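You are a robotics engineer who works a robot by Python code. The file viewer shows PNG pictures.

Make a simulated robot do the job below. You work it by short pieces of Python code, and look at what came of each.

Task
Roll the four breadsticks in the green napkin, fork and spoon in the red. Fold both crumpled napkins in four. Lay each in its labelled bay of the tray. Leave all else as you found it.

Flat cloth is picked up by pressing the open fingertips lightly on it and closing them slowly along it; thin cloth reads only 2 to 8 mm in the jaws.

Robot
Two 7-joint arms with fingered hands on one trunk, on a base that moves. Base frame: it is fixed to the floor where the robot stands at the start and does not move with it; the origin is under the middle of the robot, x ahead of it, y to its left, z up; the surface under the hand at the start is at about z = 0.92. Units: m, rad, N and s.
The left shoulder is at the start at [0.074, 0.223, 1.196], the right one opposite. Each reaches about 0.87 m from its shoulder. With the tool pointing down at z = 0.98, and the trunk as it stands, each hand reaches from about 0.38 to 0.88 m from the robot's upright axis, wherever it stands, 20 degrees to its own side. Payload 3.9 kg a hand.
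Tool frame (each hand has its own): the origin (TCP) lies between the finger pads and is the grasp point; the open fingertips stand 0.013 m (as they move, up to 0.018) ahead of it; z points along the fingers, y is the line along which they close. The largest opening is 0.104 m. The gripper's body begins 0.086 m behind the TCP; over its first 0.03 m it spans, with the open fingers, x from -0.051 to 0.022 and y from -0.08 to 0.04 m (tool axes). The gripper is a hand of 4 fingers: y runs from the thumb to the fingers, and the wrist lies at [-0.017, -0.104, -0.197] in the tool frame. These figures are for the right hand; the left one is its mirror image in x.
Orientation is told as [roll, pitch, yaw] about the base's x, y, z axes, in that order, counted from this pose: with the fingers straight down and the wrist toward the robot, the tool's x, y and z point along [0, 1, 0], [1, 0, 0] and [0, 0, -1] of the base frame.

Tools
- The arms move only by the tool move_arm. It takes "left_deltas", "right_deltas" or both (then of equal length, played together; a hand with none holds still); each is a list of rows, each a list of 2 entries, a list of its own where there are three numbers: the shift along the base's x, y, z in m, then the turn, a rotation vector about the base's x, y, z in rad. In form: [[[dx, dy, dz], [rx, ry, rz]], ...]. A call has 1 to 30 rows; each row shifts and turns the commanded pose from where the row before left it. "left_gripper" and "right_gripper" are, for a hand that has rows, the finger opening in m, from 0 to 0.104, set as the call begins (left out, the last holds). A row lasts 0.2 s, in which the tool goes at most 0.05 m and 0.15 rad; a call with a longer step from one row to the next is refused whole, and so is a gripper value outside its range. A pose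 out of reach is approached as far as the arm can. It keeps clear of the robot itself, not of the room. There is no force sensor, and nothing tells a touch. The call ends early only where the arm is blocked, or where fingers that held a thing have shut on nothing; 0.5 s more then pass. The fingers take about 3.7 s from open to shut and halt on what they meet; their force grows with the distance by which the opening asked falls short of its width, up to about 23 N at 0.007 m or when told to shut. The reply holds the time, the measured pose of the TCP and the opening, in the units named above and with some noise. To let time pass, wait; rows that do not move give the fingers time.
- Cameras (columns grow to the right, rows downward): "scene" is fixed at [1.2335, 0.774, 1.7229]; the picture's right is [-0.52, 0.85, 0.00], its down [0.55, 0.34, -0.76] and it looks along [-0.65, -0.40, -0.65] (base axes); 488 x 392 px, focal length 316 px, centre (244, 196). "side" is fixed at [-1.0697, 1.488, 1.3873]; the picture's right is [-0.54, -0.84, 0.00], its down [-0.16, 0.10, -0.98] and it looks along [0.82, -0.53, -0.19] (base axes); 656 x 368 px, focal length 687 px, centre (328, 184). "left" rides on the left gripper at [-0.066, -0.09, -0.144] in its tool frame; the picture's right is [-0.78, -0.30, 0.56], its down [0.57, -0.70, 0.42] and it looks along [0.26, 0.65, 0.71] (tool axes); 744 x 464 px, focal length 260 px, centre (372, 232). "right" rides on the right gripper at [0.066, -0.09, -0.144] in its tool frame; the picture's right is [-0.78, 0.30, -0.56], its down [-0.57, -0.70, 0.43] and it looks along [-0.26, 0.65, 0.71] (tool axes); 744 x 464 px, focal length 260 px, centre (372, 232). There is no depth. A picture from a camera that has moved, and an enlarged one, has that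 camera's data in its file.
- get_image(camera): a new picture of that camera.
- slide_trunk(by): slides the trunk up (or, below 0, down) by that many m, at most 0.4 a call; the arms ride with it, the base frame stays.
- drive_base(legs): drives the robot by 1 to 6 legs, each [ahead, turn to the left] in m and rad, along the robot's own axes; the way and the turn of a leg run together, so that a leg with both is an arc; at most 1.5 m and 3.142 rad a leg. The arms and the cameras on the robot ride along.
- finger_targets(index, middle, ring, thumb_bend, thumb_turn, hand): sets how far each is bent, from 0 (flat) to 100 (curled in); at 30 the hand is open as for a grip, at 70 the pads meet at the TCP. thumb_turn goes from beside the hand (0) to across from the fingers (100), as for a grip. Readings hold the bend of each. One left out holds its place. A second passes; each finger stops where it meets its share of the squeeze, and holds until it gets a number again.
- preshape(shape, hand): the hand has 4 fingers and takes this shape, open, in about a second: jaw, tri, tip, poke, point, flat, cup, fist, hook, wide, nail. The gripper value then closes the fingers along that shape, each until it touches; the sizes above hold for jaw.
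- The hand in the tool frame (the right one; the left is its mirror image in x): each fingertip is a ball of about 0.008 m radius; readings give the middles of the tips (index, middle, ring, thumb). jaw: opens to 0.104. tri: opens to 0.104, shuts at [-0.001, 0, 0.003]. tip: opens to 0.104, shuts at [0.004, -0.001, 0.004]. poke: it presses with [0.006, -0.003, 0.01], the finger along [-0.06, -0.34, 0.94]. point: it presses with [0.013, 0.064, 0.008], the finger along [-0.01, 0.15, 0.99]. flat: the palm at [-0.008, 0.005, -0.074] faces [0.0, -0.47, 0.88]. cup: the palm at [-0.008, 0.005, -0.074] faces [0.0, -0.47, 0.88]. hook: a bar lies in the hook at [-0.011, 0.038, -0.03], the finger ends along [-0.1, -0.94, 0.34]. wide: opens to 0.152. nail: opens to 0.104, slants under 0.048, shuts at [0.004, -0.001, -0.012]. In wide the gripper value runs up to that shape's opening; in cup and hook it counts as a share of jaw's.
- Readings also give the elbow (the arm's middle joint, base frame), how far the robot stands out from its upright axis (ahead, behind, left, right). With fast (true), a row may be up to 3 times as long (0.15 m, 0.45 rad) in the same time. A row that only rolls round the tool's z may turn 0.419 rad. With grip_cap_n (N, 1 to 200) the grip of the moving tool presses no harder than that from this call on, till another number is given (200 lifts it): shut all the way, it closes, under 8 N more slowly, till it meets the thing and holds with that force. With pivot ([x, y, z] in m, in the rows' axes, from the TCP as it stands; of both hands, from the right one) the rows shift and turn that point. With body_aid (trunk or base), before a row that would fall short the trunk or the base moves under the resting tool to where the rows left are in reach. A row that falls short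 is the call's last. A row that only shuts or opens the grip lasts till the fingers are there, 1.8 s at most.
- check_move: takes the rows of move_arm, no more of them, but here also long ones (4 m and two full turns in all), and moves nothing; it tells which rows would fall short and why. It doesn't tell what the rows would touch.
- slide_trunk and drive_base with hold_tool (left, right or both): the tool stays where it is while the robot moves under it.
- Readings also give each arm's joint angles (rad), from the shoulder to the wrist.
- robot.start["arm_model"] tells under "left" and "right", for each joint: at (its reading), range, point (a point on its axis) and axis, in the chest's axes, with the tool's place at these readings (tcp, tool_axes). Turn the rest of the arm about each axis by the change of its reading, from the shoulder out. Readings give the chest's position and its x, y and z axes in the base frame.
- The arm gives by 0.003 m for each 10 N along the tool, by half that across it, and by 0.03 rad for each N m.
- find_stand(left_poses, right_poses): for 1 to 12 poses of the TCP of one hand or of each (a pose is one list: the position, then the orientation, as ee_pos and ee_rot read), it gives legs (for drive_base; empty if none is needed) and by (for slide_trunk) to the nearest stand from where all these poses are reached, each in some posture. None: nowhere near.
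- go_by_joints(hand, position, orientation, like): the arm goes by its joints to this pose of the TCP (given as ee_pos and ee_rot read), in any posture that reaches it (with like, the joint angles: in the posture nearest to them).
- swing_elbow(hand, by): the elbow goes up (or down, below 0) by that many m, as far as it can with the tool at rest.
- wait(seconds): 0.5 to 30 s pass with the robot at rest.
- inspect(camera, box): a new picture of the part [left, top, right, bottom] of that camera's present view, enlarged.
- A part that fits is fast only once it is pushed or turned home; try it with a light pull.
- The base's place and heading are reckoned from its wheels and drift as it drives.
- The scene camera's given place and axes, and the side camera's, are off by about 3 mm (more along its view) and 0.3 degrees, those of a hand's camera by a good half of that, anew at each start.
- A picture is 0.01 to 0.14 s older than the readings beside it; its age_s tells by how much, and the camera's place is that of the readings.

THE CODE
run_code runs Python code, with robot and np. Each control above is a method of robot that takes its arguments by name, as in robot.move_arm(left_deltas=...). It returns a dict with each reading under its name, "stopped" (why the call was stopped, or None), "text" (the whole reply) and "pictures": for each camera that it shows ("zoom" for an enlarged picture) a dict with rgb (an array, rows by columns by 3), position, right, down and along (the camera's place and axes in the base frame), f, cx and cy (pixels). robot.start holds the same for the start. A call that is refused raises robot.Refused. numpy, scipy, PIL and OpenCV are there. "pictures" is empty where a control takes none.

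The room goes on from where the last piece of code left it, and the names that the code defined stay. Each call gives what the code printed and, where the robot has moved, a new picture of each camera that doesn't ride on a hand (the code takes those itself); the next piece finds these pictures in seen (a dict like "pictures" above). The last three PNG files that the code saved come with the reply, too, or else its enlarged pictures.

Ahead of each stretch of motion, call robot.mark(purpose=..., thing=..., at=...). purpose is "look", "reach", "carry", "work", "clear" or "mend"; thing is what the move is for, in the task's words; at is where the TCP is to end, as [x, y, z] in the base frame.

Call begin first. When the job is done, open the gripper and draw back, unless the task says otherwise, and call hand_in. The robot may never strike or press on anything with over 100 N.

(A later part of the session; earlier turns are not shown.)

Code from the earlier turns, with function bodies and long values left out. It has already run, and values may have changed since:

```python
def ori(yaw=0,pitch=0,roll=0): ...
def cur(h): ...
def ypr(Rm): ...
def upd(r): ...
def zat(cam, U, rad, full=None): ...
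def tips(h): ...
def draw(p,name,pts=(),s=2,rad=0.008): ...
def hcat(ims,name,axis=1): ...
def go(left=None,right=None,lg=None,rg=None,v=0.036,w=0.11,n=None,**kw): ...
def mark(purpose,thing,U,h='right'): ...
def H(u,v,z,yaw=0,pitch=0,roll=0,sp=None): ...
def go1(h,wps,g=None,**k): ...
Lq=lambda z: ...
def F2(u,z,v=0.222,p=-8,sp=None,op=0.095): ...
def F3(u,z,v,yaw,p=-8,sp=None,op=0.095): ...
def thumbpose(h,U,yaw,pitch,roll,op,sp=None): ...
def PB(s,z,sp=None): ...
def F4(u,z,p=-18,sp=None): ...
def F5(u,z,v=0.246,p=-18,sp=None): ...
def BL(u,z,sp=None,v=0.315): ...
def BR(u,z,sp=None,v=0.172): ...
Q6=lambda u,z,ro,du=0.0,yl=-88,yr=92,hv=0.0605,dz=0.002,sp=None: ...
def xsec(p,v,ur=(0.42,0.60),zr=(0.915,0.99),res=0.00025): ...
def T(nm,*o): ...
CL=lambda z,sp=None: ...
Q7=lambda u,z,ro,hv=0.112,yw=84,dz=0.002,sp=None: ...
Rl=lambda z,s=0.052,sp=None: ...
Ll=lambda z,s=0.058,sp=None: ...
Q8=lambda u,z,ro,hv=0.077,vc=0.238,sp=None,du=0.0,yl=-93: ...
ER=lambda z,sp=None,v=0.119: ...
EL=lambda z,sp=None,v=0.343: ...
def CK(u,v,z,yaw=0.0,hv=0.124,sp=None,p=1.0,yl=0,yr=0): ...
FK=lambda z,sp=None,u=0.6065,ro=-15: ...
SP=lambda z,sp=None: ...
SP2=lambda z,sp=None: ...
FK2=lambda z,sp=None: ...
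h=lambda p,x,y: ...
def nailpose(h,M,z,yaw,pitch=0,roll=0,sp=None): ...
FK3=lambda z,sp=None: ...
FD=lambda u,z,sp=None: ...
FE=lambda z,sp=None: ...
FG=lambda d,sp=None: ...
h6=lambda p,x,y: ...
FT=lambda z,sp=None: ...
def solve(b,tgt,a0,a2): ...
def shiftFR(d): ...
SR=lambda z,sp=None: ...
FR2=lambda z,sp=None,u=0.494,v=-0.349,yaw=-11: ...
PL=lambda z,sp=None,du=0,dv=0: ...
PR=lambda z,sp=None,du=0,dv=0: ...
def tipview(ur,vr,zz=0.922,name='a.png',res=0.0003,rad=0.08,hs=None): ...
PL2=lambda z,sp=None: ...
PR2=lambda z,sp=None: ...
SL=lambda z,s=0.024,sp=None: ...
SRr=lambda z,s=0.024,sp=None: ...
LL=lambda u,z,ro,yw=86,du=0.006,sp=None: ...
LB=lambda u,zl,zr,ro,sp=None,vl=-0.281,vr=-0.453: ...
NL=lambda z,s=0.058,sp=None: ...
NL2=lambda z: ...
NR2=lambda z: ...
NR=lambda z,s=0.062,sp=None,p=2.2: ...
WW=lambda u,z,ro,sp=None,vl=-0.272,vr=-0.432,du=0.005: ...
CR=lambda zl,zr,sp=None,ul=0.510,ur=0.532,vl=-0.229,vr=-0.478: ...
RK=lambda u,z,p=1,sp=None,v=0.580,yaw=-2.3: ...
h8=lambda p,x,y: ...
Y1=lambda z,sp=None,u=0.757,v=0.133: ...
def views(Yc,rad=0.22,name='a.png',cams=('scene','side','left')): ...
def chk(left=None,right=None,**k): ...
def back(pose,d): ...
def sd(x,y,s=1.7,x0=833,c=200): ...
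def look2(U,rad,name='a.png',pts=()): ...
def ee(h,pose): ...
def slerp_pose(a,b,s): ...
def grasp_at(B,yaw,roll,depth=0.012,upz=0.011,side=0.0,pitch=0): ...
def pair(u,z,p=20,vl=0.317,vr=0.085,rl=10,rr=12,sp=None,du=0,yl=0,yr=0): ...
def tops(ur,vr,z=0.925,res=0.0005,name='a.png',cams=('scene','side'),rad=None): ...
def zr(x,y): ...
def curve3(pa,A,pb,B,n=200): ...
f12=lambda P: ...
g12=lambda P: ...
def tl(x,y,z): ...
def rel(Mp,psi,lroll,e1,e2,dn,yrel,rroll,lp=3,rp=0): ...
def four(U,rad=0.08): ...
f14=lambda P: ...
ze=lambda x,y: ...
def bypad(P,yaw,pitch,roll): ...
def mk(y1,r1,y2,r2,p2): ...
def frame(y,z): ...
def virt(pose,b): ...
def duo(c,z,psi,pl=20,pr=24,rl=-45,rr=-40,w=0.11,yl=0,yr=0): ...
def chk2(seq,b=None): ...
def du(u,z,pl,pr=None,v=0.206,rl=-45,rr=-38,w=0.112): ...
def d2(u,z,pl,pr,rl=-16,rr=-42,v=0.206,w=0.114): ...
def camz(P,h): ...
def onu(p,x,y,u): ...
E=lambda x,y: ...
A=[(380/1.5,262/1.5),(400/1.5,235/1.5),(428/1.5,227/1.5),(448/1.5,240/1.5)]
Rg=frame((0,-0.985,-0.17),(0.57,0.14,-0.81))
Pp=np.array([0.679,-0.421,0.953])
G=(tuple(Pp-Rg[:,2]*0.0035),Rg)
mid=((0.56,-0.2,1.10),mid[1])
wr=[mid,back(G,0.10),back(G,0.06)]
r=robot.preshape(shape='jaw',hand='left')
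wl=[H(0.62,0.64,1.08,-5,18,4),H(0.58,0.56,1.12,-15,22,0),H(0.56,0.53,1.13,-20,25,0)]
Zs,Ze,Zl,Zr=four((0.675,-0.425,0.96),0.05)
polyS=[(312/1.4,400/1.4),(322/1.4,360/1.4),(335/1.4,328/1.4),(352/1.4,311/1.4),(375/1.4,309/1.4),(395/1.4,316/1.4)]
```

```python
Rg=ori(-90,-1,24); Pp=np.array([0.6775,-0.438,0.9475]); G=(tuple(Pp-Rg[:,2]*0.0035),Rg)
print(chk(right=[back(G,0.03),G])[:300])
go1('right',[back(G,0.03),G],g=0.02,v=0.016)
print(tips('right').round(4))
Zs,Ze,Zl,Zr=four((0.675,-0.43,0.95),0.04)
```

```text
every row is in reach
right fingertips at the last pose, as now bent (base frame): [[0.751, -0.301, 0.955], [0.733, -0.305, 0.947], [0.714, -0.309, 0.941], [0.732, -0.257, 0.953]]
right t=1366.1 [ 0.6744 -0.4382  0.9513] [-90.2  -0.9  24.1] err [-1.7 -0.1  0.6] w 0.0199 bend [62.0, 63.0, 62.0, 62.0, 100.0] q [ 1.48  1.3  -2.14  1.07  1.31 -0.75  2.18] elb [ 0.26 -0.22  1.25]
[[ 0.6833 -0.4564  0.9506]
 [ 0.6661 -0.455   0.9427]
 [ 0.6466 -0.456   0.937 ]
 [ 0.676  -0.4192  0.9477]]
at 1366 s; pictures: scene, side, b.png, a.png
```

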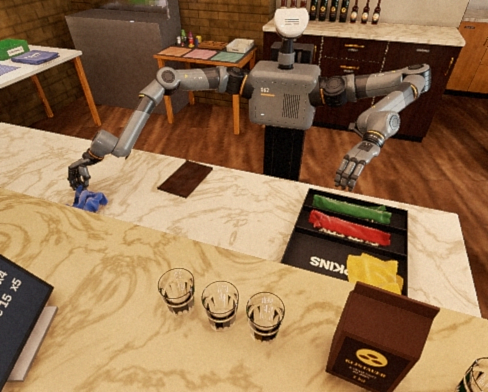

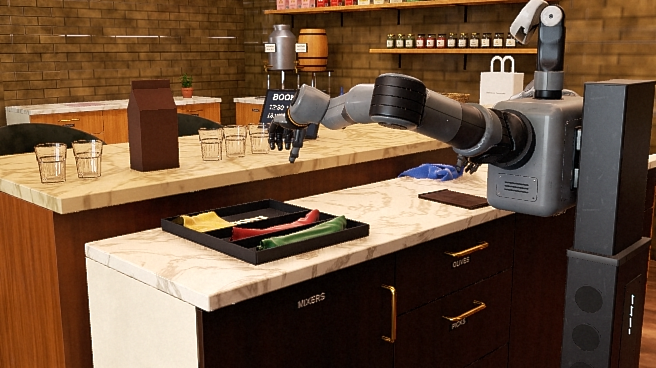

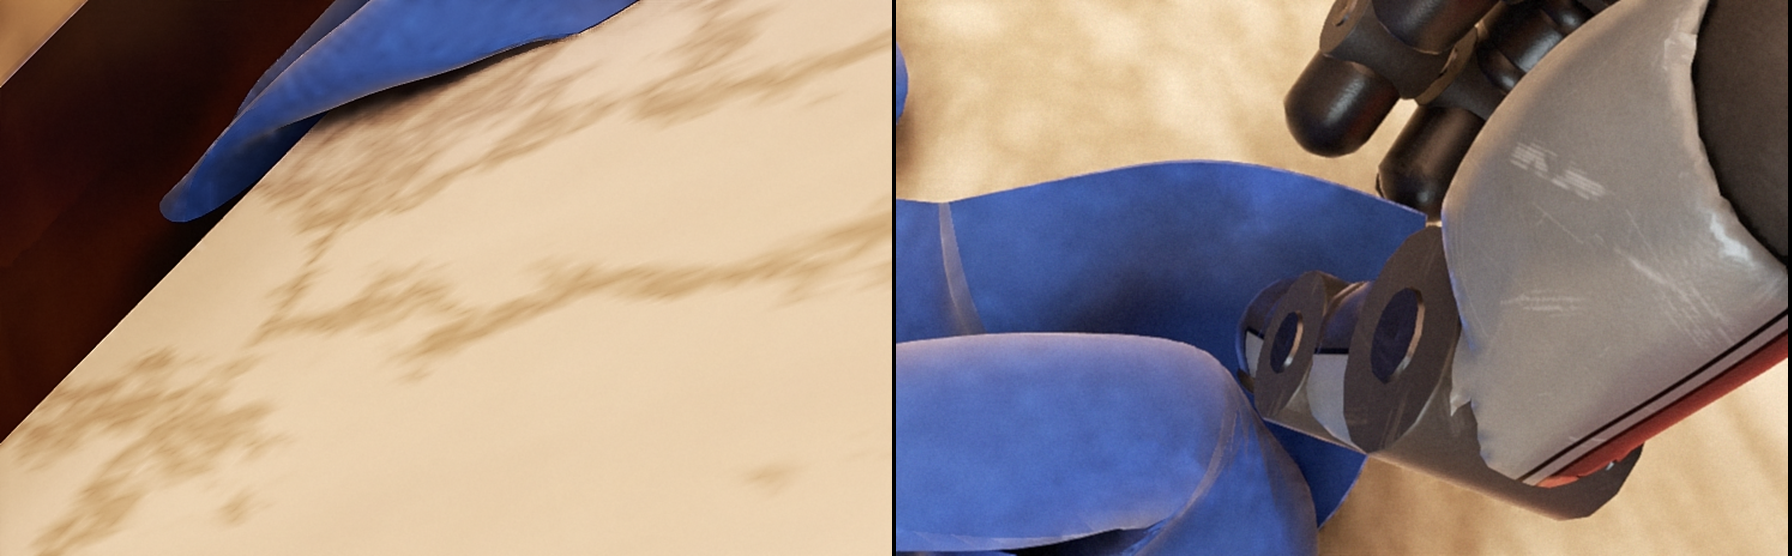

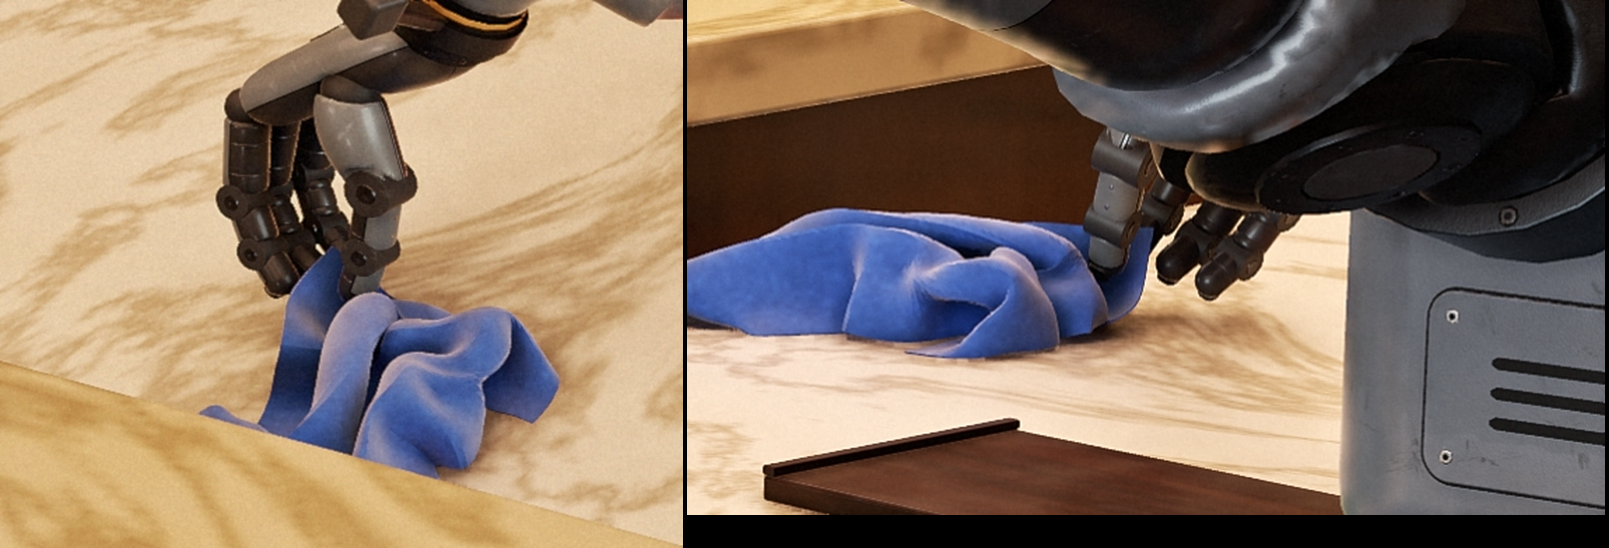

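```python
G2=(tuple(np.array(G[0])+[0.004,0.001,-0.001]),Rg)
go1('right',[G2],g=0.0,n=6,grip_cap_n=20)
mark('carry','blue napkin',(0.62,0.12,1.37),'right')
go1('right',[(tuple(np.array(G2[0])+[-0.005,0.005,0.05]),Rg),H(0.665,-0.40,1.10,-80,0,24)],v=0.03)
Zs,Ze,Zl,Zr=four((0.67,-0.40,1.04),0.11)
```

```text
right t=1369.7 [ 0.6789 -0.4365  0.9511] [-90.2  -0.8  24.1] err [-1.2  0.5  1.4] w 0.0 bend [70.0, 71.0, 72.0, 70.0, 100.0] q [ 1.48  1.28 -2.13  1.04  1.32 -0.75  2.17] elb [ 0.27 -0.22  1.25]
right t=1371.3 [ 0.6632 -0.399   1.1014] [-80.  -0.  24.] err [-1.8  1.   1.4] w 0.0 bend [70.0, 71.0, 72.0, 70.0, 100.0] q [ 1.79  1.56 -2.05  1.35  1.27 -0.96  1.9 ] elb [ 0.2  -0.25  1.31]
at 1372 s; pictures: scene, side, b.png, a.png
```

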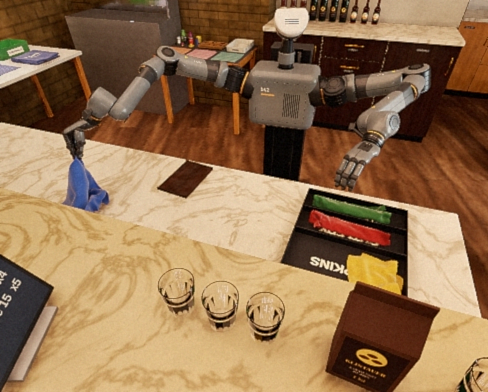

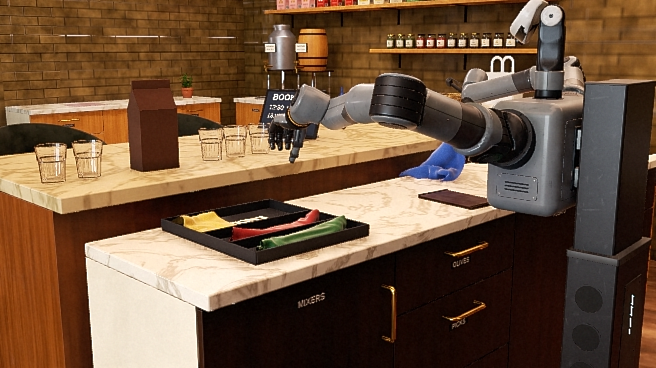

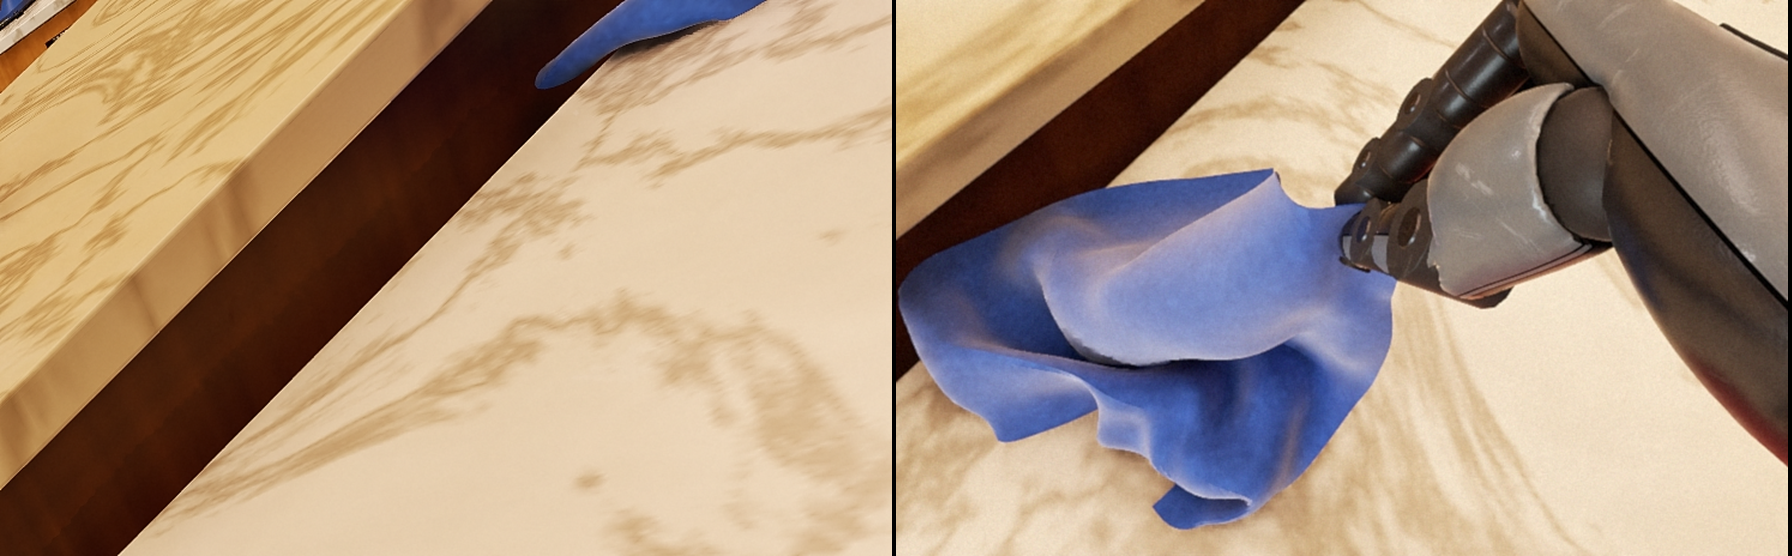

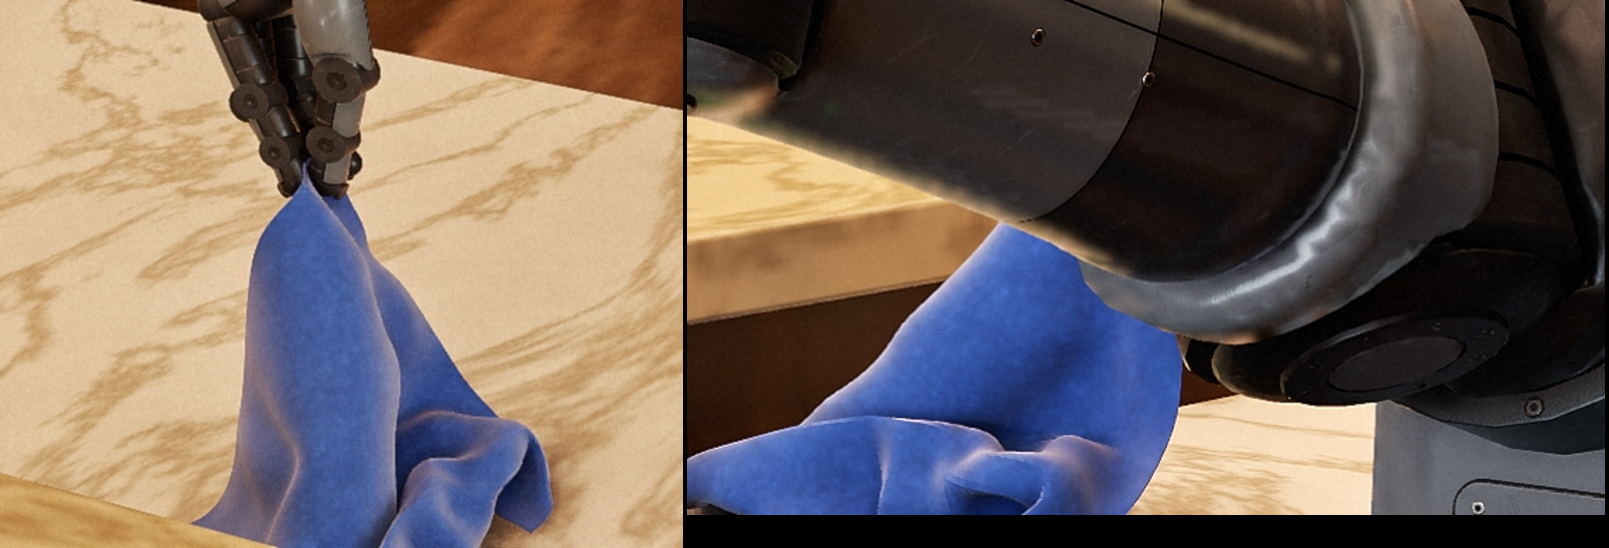

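```python
w=[H(0.66,-0.37,1.22,-65,8,26),H(0.645,-0.28,1.32,-45,20,22),H(0.63,-0.08,1.36,-15,30,5),H(0.62,0.15,1.36,5,30,-10)]
print(chk(right=w,v=0.045,w=0.14)[:300])
go1('right',w,v=0.04,w=0.12)
r=robot.wait(seconds=0.8); upd(r)
Zs,Ze,Zl,Zr=four((0.62,0.15,1.17),0.22)
```

```text
every row is in reach
right fingertips at the last pose, as now bent (base frame): [[0.555, 0.288, 1.361], [0.56, 0.27, 1.364], [0.56, 0.252, 1.368], [0.549, 0.277, 1.358]]
right t=1376.3 [0.6188 0.1501 1.3609] [ 4.8 30.1 -9.9] err [-1.2  0.1  0.9] w 0.0 bend [70.0, 71.0, 72.0, 70.0, 100.0] q [ 2.34  1.14 -1.77  1.89  1.14 -1.19  1.32] elb [ 0.24 -0.13  1.43]
at 1378 s; pictures: scene, side, b.png, a.png
```

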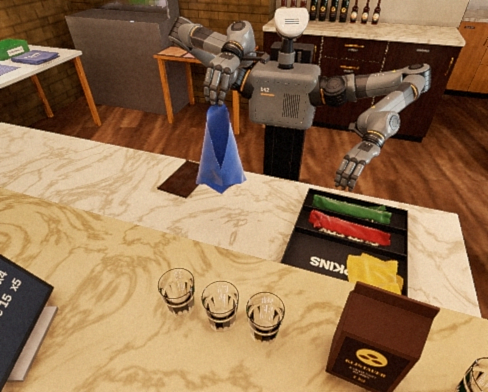

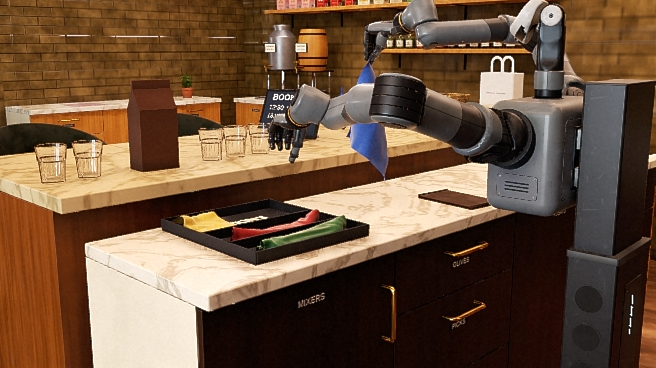

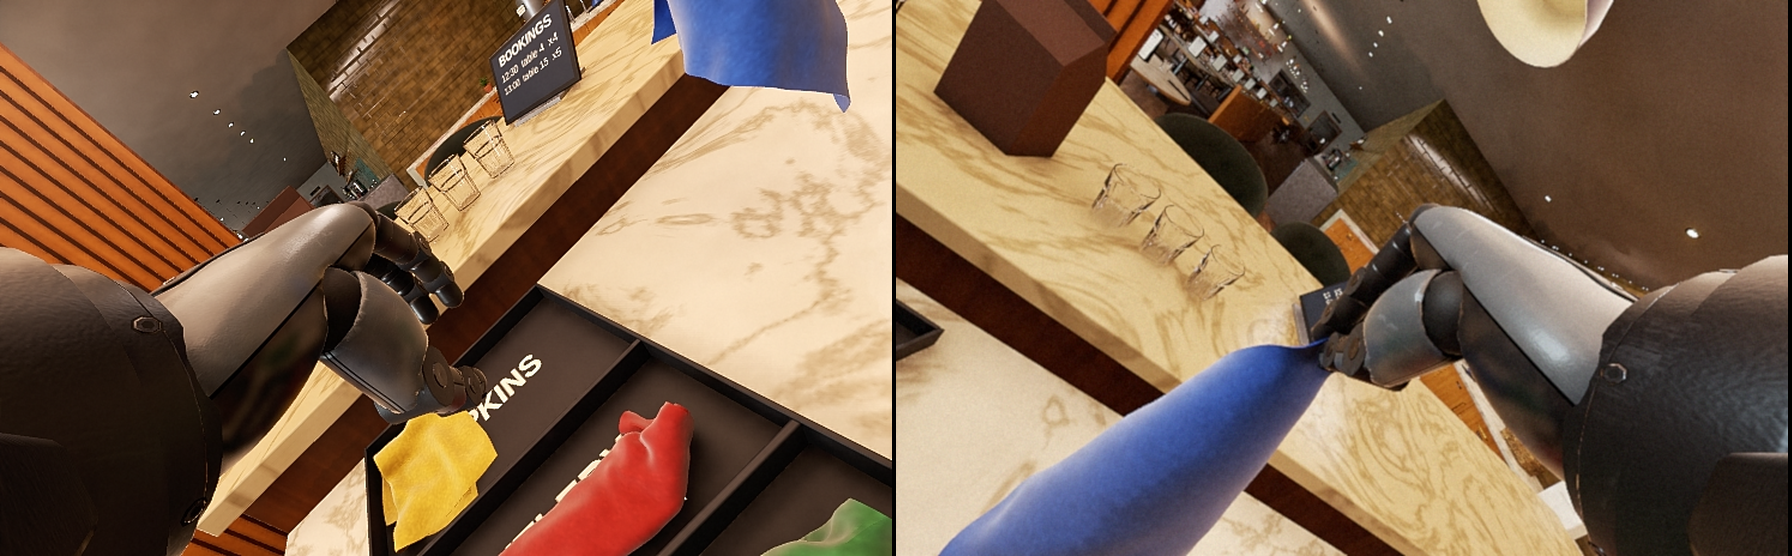

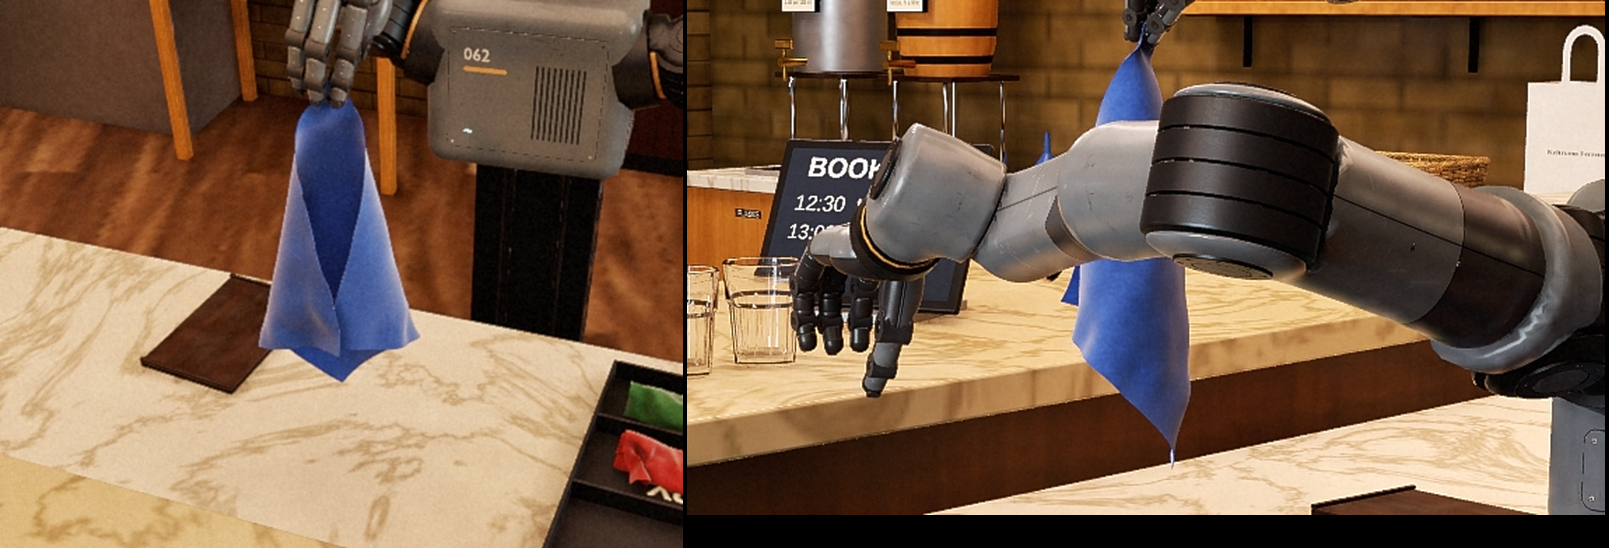

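```python
wr=[H(0.63,0.17,1.37,25,20,-45),H(0.645,0.19,1.38,42,8,-85),H(0.65,0.20,1.385,48,0,-110)]
wl=[H(0.57,0.50,1.12,-12,20,-25),H(0.58,0.46,1.11,0,10,-55),H(0.59,0.43,1.10,10,0,-80)]
print(chk(left=wl,right=wr,v=0.045,w=0.14)[:300])
mark('reach','blue napkin',(0.62,0.27,1.13),'left')
go(left=wl,right=wr,v=0.04,w=0.12)
r=robot.wait(seconds=0.6); upd(r)
Zs,Ze,Zl,Zr=four((0.64,0.22,1.17),0.2)
```

```text
every row is in reach
left fingertips at the last pose, as now bent (base frame): [[0.499, 0.556, 1.114], [0.498, 0.559, 1.094], [0.495, 0.566, 1.074], [0.445, 0.536, 1.105]]
right fingertips at the last pose, as now bent (base frame): [[0.577, 0.334, 1.385], [0.574, 0.339, 1.402], [0.563, 0.34, 1.4
left t=1384.3 [0.5895 0.4299 1.1006] [  9.9  -0.  -79.7] err [-0.5 -0.1  0.6] w 0.0403 bend [55.0, 55.0, 55.0, 55.0, 100.0] q [ 0.65  1.48 -0.66  1.84  2.75 -0.3   0.23] elb [0.13 0.72 1.2 ]
right t=1384.3 [0.6491 0.2008 1.3856] [  48.1   -0.1 -109.7] err [-0.9  0.8  0.6] w 0.0 bend [70.0, 71.0, 72.0, 70.0, 100.0] q [ 2.44  0.74 -2.2   1.82  0.39 -1.28  0.48] elb [ 0.26 -0.03  1.45]
at 1385 s; pictures: scene, side, b.png, a.png
```

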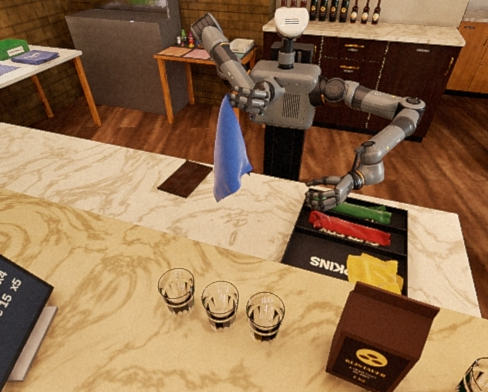

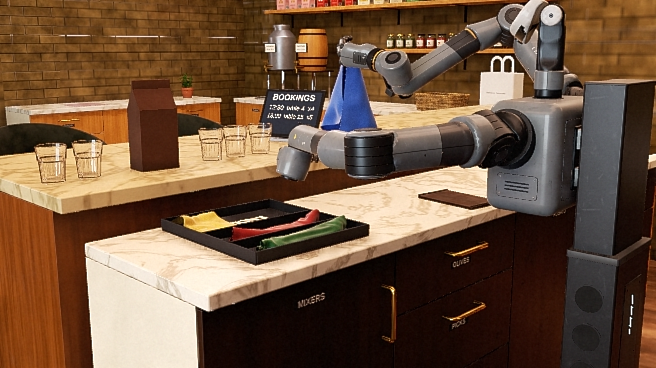

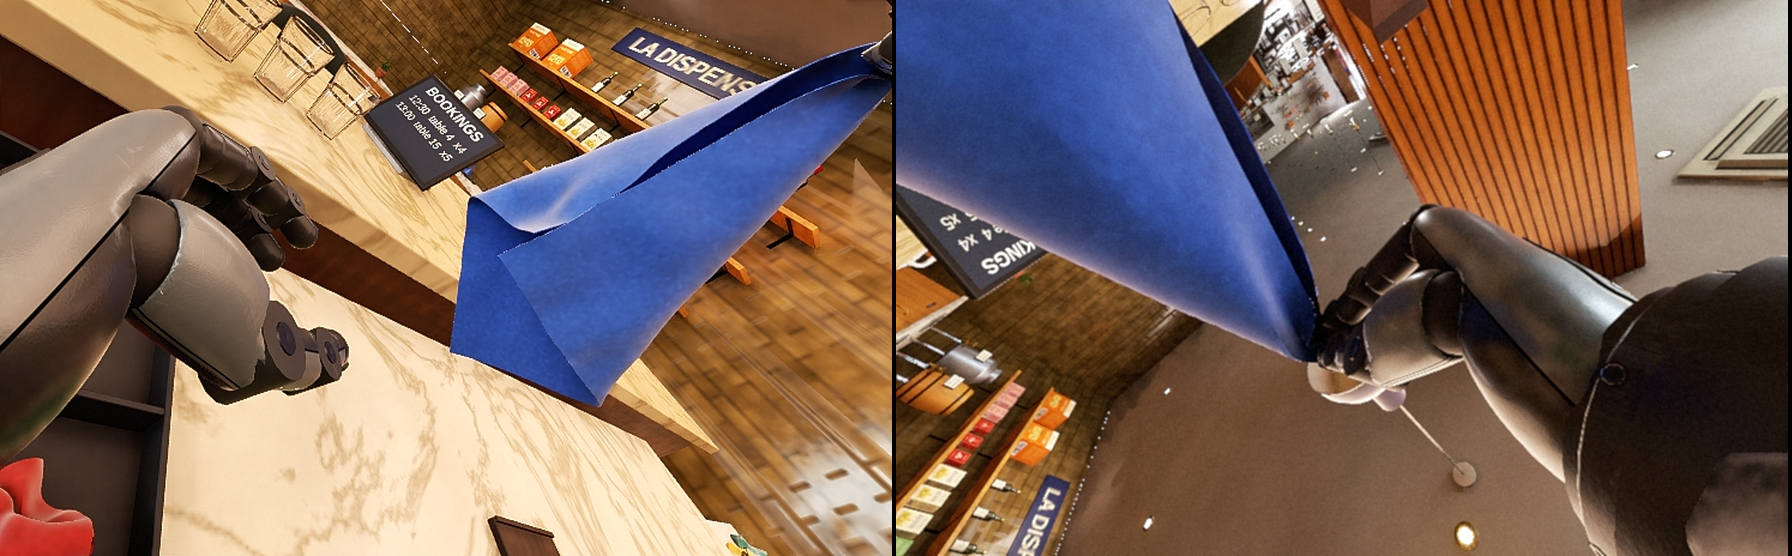

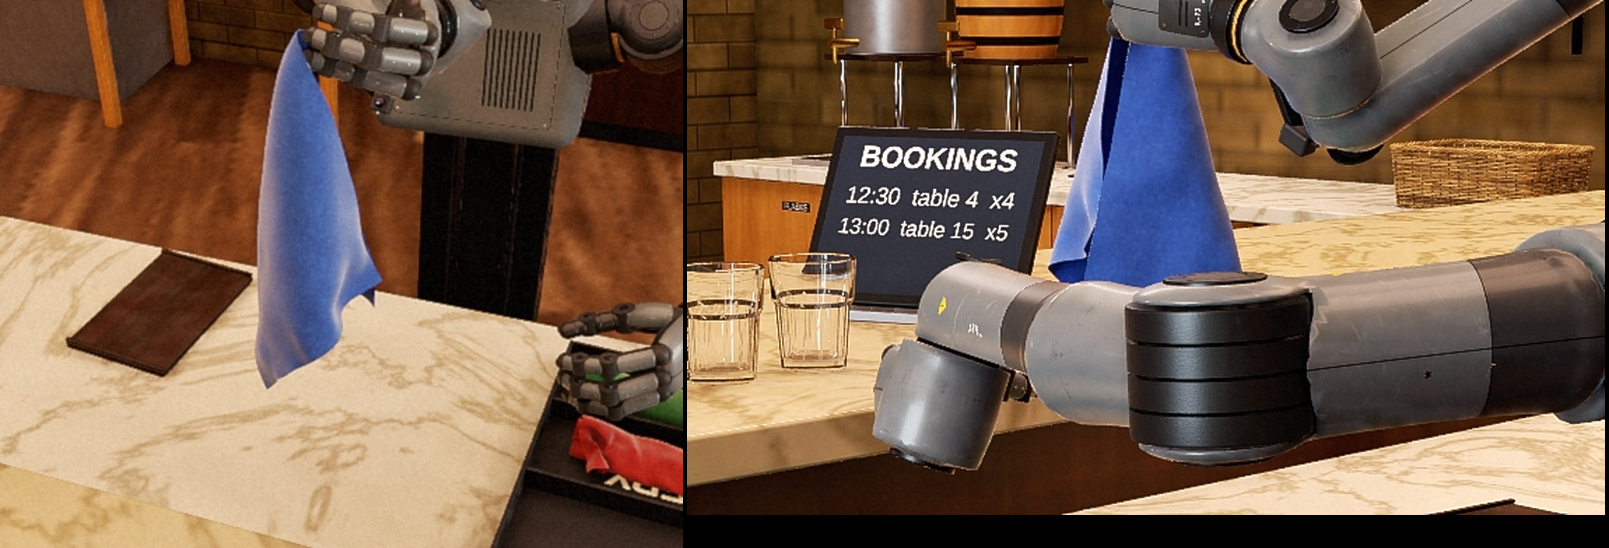

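```python
Xa=T('a',(Zl,498/1.2,255/1.2),(Zs,382/1.4,283/1.4)); Xb=T('b',(Zl,498/1.2,255/1.2),(Zs,375/1.4,304/1.4)); Xc=T('c',(Zl,600/1.2,405/1.2),(Zs,375/1.4,304/1.4))
U=(Xa+Xb)/2
Zs=zat('scene',U,0.08); Zl=zat('left',U,0.09); Ze=zat('side',U+[0,0,0.03],0.08)
hcat([draw(Zs,None,[],1.5),draw(Ze,None,[],1.3)],'a.png'); draw(Zl,'b.png',[],1.6);
```

```text
a [0.6477 0.2642 1.161 ] [13. 13.]
b [0.6573 0.2587 1.1531] [4.6 4.6]
c [0.5744 0.2283 1.1207] [22.8 22.8]
at 1387 s; pictures: a.png, b.png
```

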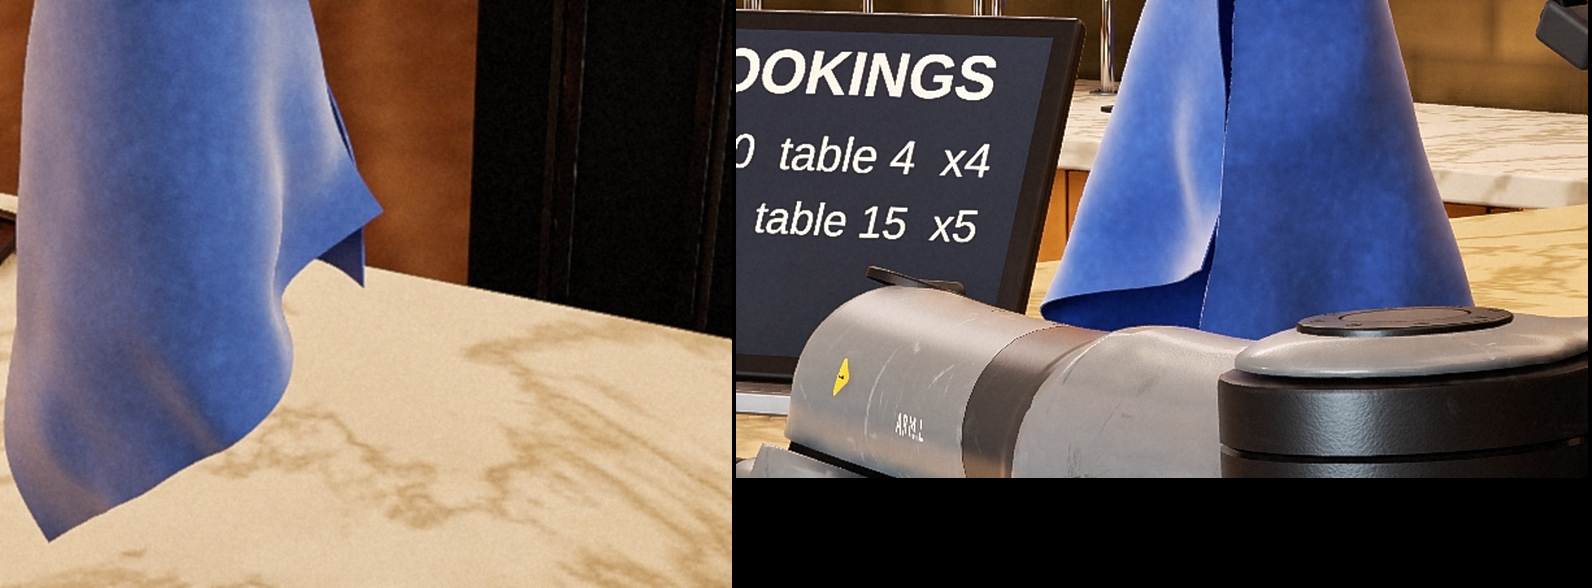

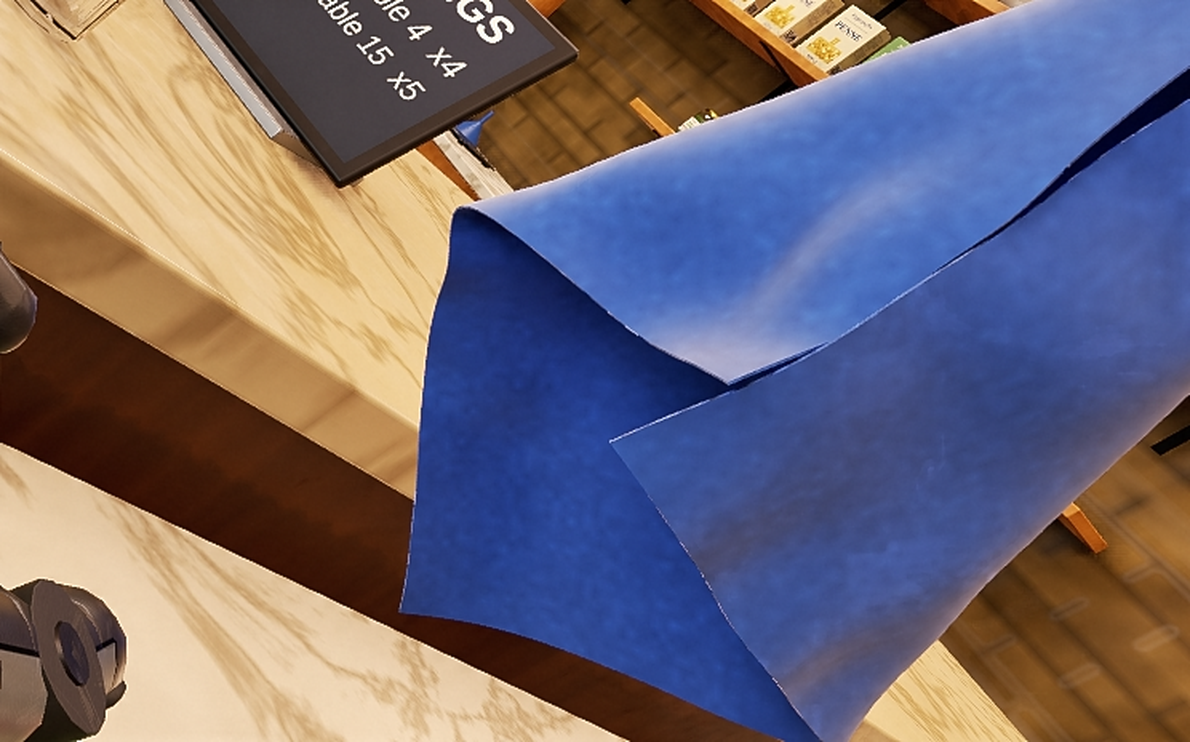

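```python
B=T('near corner',(Zl,611/1.6,441/1.6),(Zs,363/1.5,287/1.5))
B2=T('far corner',(Zl,728/1.6,384/1.6),(Zs,383/1.5,211/1.5),(Ze,(1203-736)/1.3,268/1.3))
polyL=[(611/1.6,441/1.6),(735/1.6,390/1.6),(830/1.6,343/1.6),(975/1.6,246/1.6),(1080/1.6,170/1.6)]
e1=curve3(Ze,[((1199-736)/1.3,330/1.3),((1208-736)/1.3,275/1.3),((1218-736)/1.3,225/1.3),((1226-736)/1.3,140/1.3)],Zl,polyL); print(e1.round(4))
polyL=[(611/1.6,441/1.6),(660/1.6,510/1.6),(715/1.6,600/1.6),(770/1.6,675/1.6),(815/1.6,738/1.6)]
e2=curve3(Zs,[(345/1.5,273/1.5),(328/1.5,262/1.5)],Zl,polyL); print(e2.round(4))
print(curve3(Zs,[(363/1.5,260/1.5),(363/1.5,230/1.5)],Zl,[(611/1.6,441/1.6),(735/1.6,390/1.6),(830/1.6,343/1.6)]).round(4))
```

```text
near corner [0.6391 0.2551 1.1492] [0.2 0.2]
far corner [0.6326 0.2599 1.1774] [0.2 0.3 0.3]
[[0.6365 0.2584 1.1538 0.    ]
 [0.6317 0.2586 1.1747 0.    ]
 [0.6319 0.2532 1.193  0.    ]
 [0.6362 0.2446 1.2236 0.    ]]
[[0.6308 0.2458 1.1474 0.    ]
 [0.6245 0.2374 1.1457 0.    ]]
[[0.6373 0.2544 1.1595 0.    ]
 [0.6353 0.2536 1.1704 0.    ]]
at 1387 s; pictures: none, as the robot has not moved
```

```python
Pp=np.array([0.630,0.245,1.160])
for yaw,roll in [(-25,-112),(-15,-112),(-5,-110),(-20,-100)]:
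    G=bypad(Pp,yaw,0,roll); t=chk(left=[back(G,0.07),back(G,0.03),G]); print(yaw,roll,t[:160])
    if t.startswith('every'): break
go1('left',[back(G,0.07),back(G,0.035)],g=0.024,v=0.03)
Zs,Ze,Zl,Zr=four(B+[0,0,0.01],0.05)
```

```text
-25 -112 every row is in reach
left fingertips at the last pose, as now bent (base frame): [[0.578, 0.375, 1.174], [0.577, 0.368, 1.156], [0.576, 0.364, 1.135], [0.522, 
left t=1389.7 [0.6436 0.2764 1.1466] [ -25.    -0.  -112.2] err [-1.4 -1.   1. ] w 0.0224 bend [61.0, 61.0, 61.0, 61.0, 100.0] q [ 0.85  0.49 -0.25  1.06  2.42 -1.11  0.38] elb [0.28 0.54 1.06]
at 1390 s; pictures: scene, side, b.png, a.png
```

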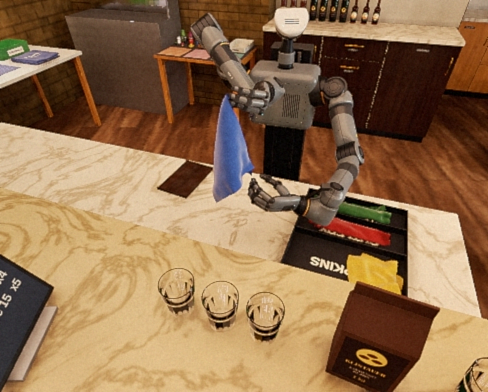

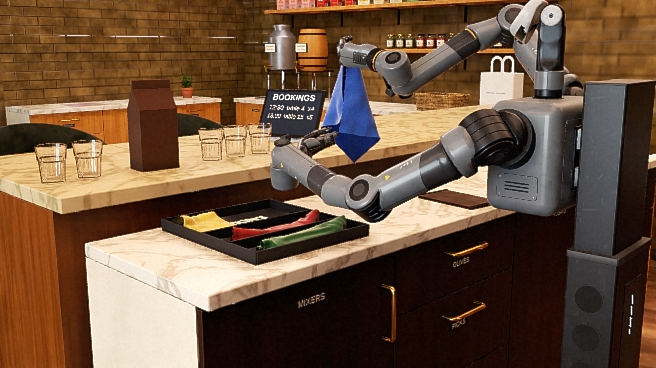

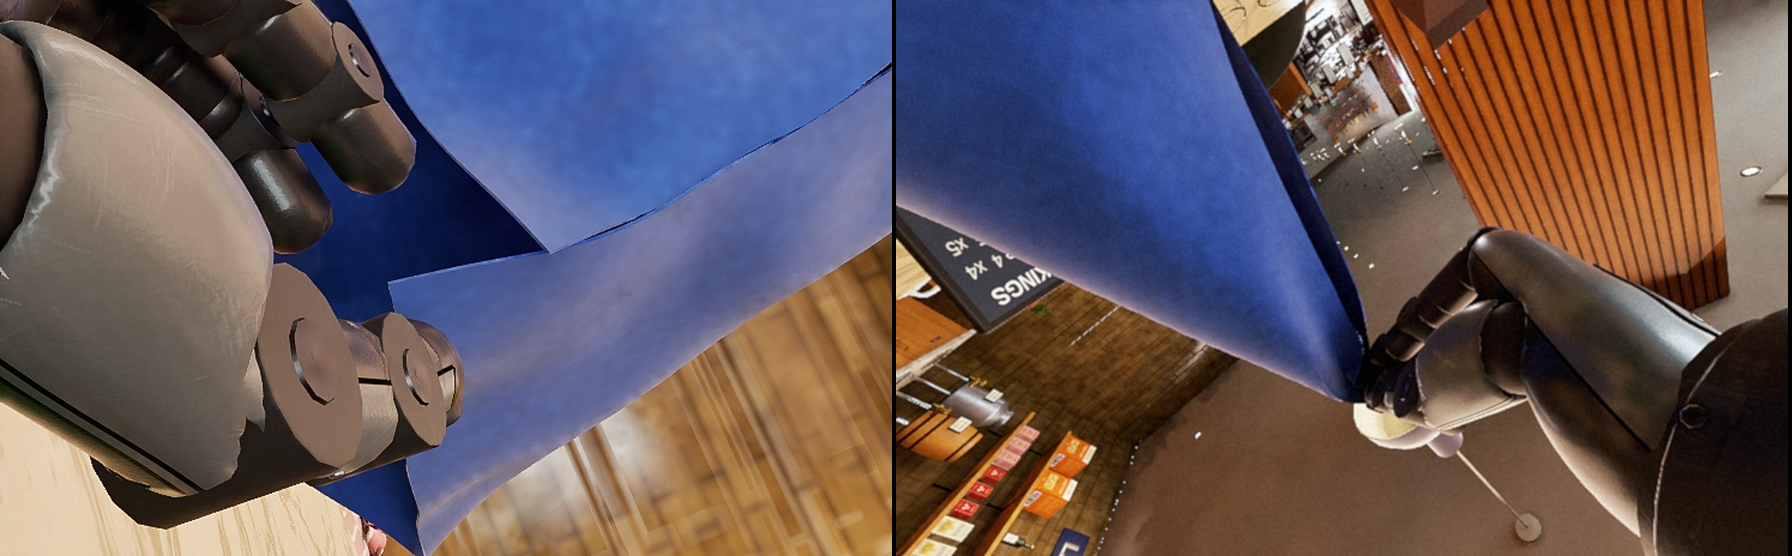

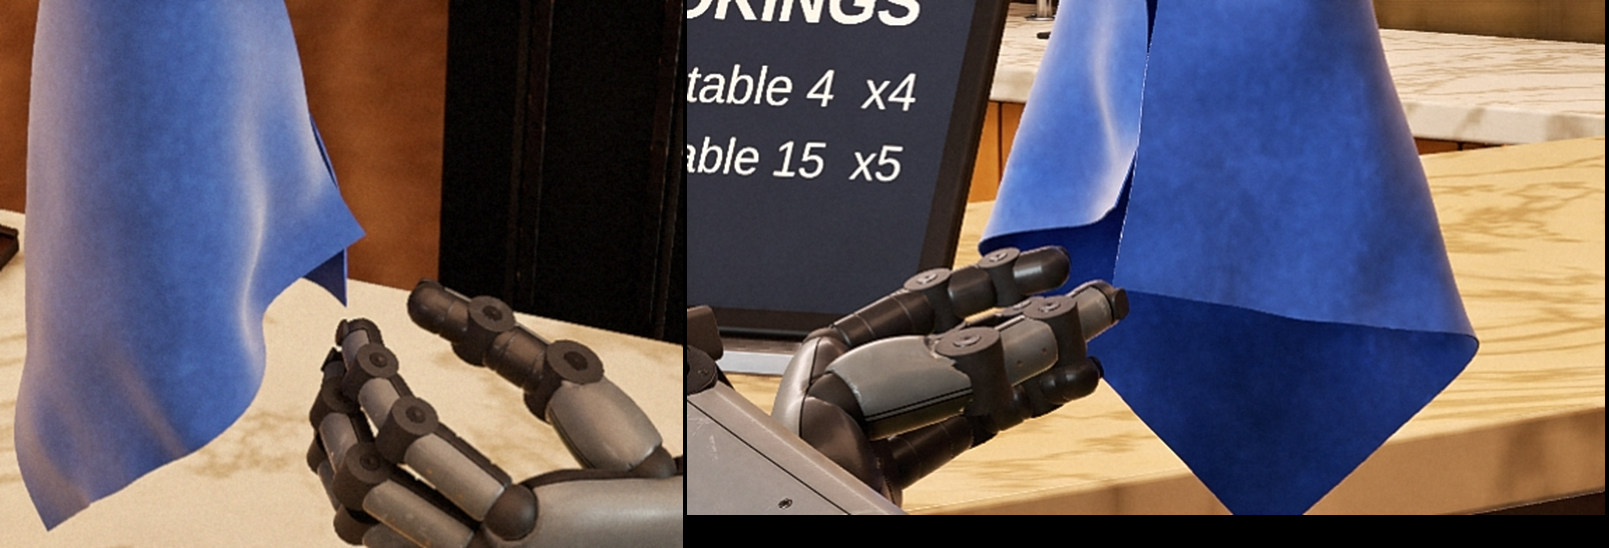

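```python
B=T('near corner',(Zl,388/1.2,282/1.2),(Zs,346/1.4,307/1.4))
B2=T('far corner',(Zl,550/1.2,252/1.2),(Zs,364/1.4,235/1.4))
T('index',(Zl,372/1.2,152/1.2),(Zs,358/1.4,336/1.4)); T('thumb',(Zl,420/1.2,365/1.2),(Zs,428/1.4,303/1.4)); print(tips('left').round(4))
Pp=B+np.array([-0.0085,-0.0105,0.0105]); G=bypad(Pp,-25,0,-112); print(Pp)
go1('left',[G],v=0.012)
Zs,Ze,Zl,Zr=four(B+[0,0,0.01],0.04)
```

```text
near corner [0.6425 0.259  1.1488] [0.3 0.3]
far corner [0.6365 0.2634 1.1771] [0. 0.]
index [0.6636 0.2703 1.1543] [0.7 0.7]
thumb [0.6284 0.2857 1.1483] [1.4 1.4]
[[0.6618 0.2676 1.1567]
 [0.6571 0.2612 1.1373]
 [0.6569 0.2577 1.1173]
 [0.6236 0.2815 1.1487]]
[0.634  0.2485 1.1593]
left t=1391.4 [0.635  0.2502 1.159 ] [ -25.    -0.1 -112.1] err [-0.4 -1.2  1. ] w 0.0224 bend [61.0, 61.0, 61.0, 61.0, 100.0] q [ 0.83  0.48 -0.27  1.17  2.4  -1.02  0.42] elb [0.28 0.54 1.05]
at 1392 s; pictures: scene, side, b.png, a.png
```

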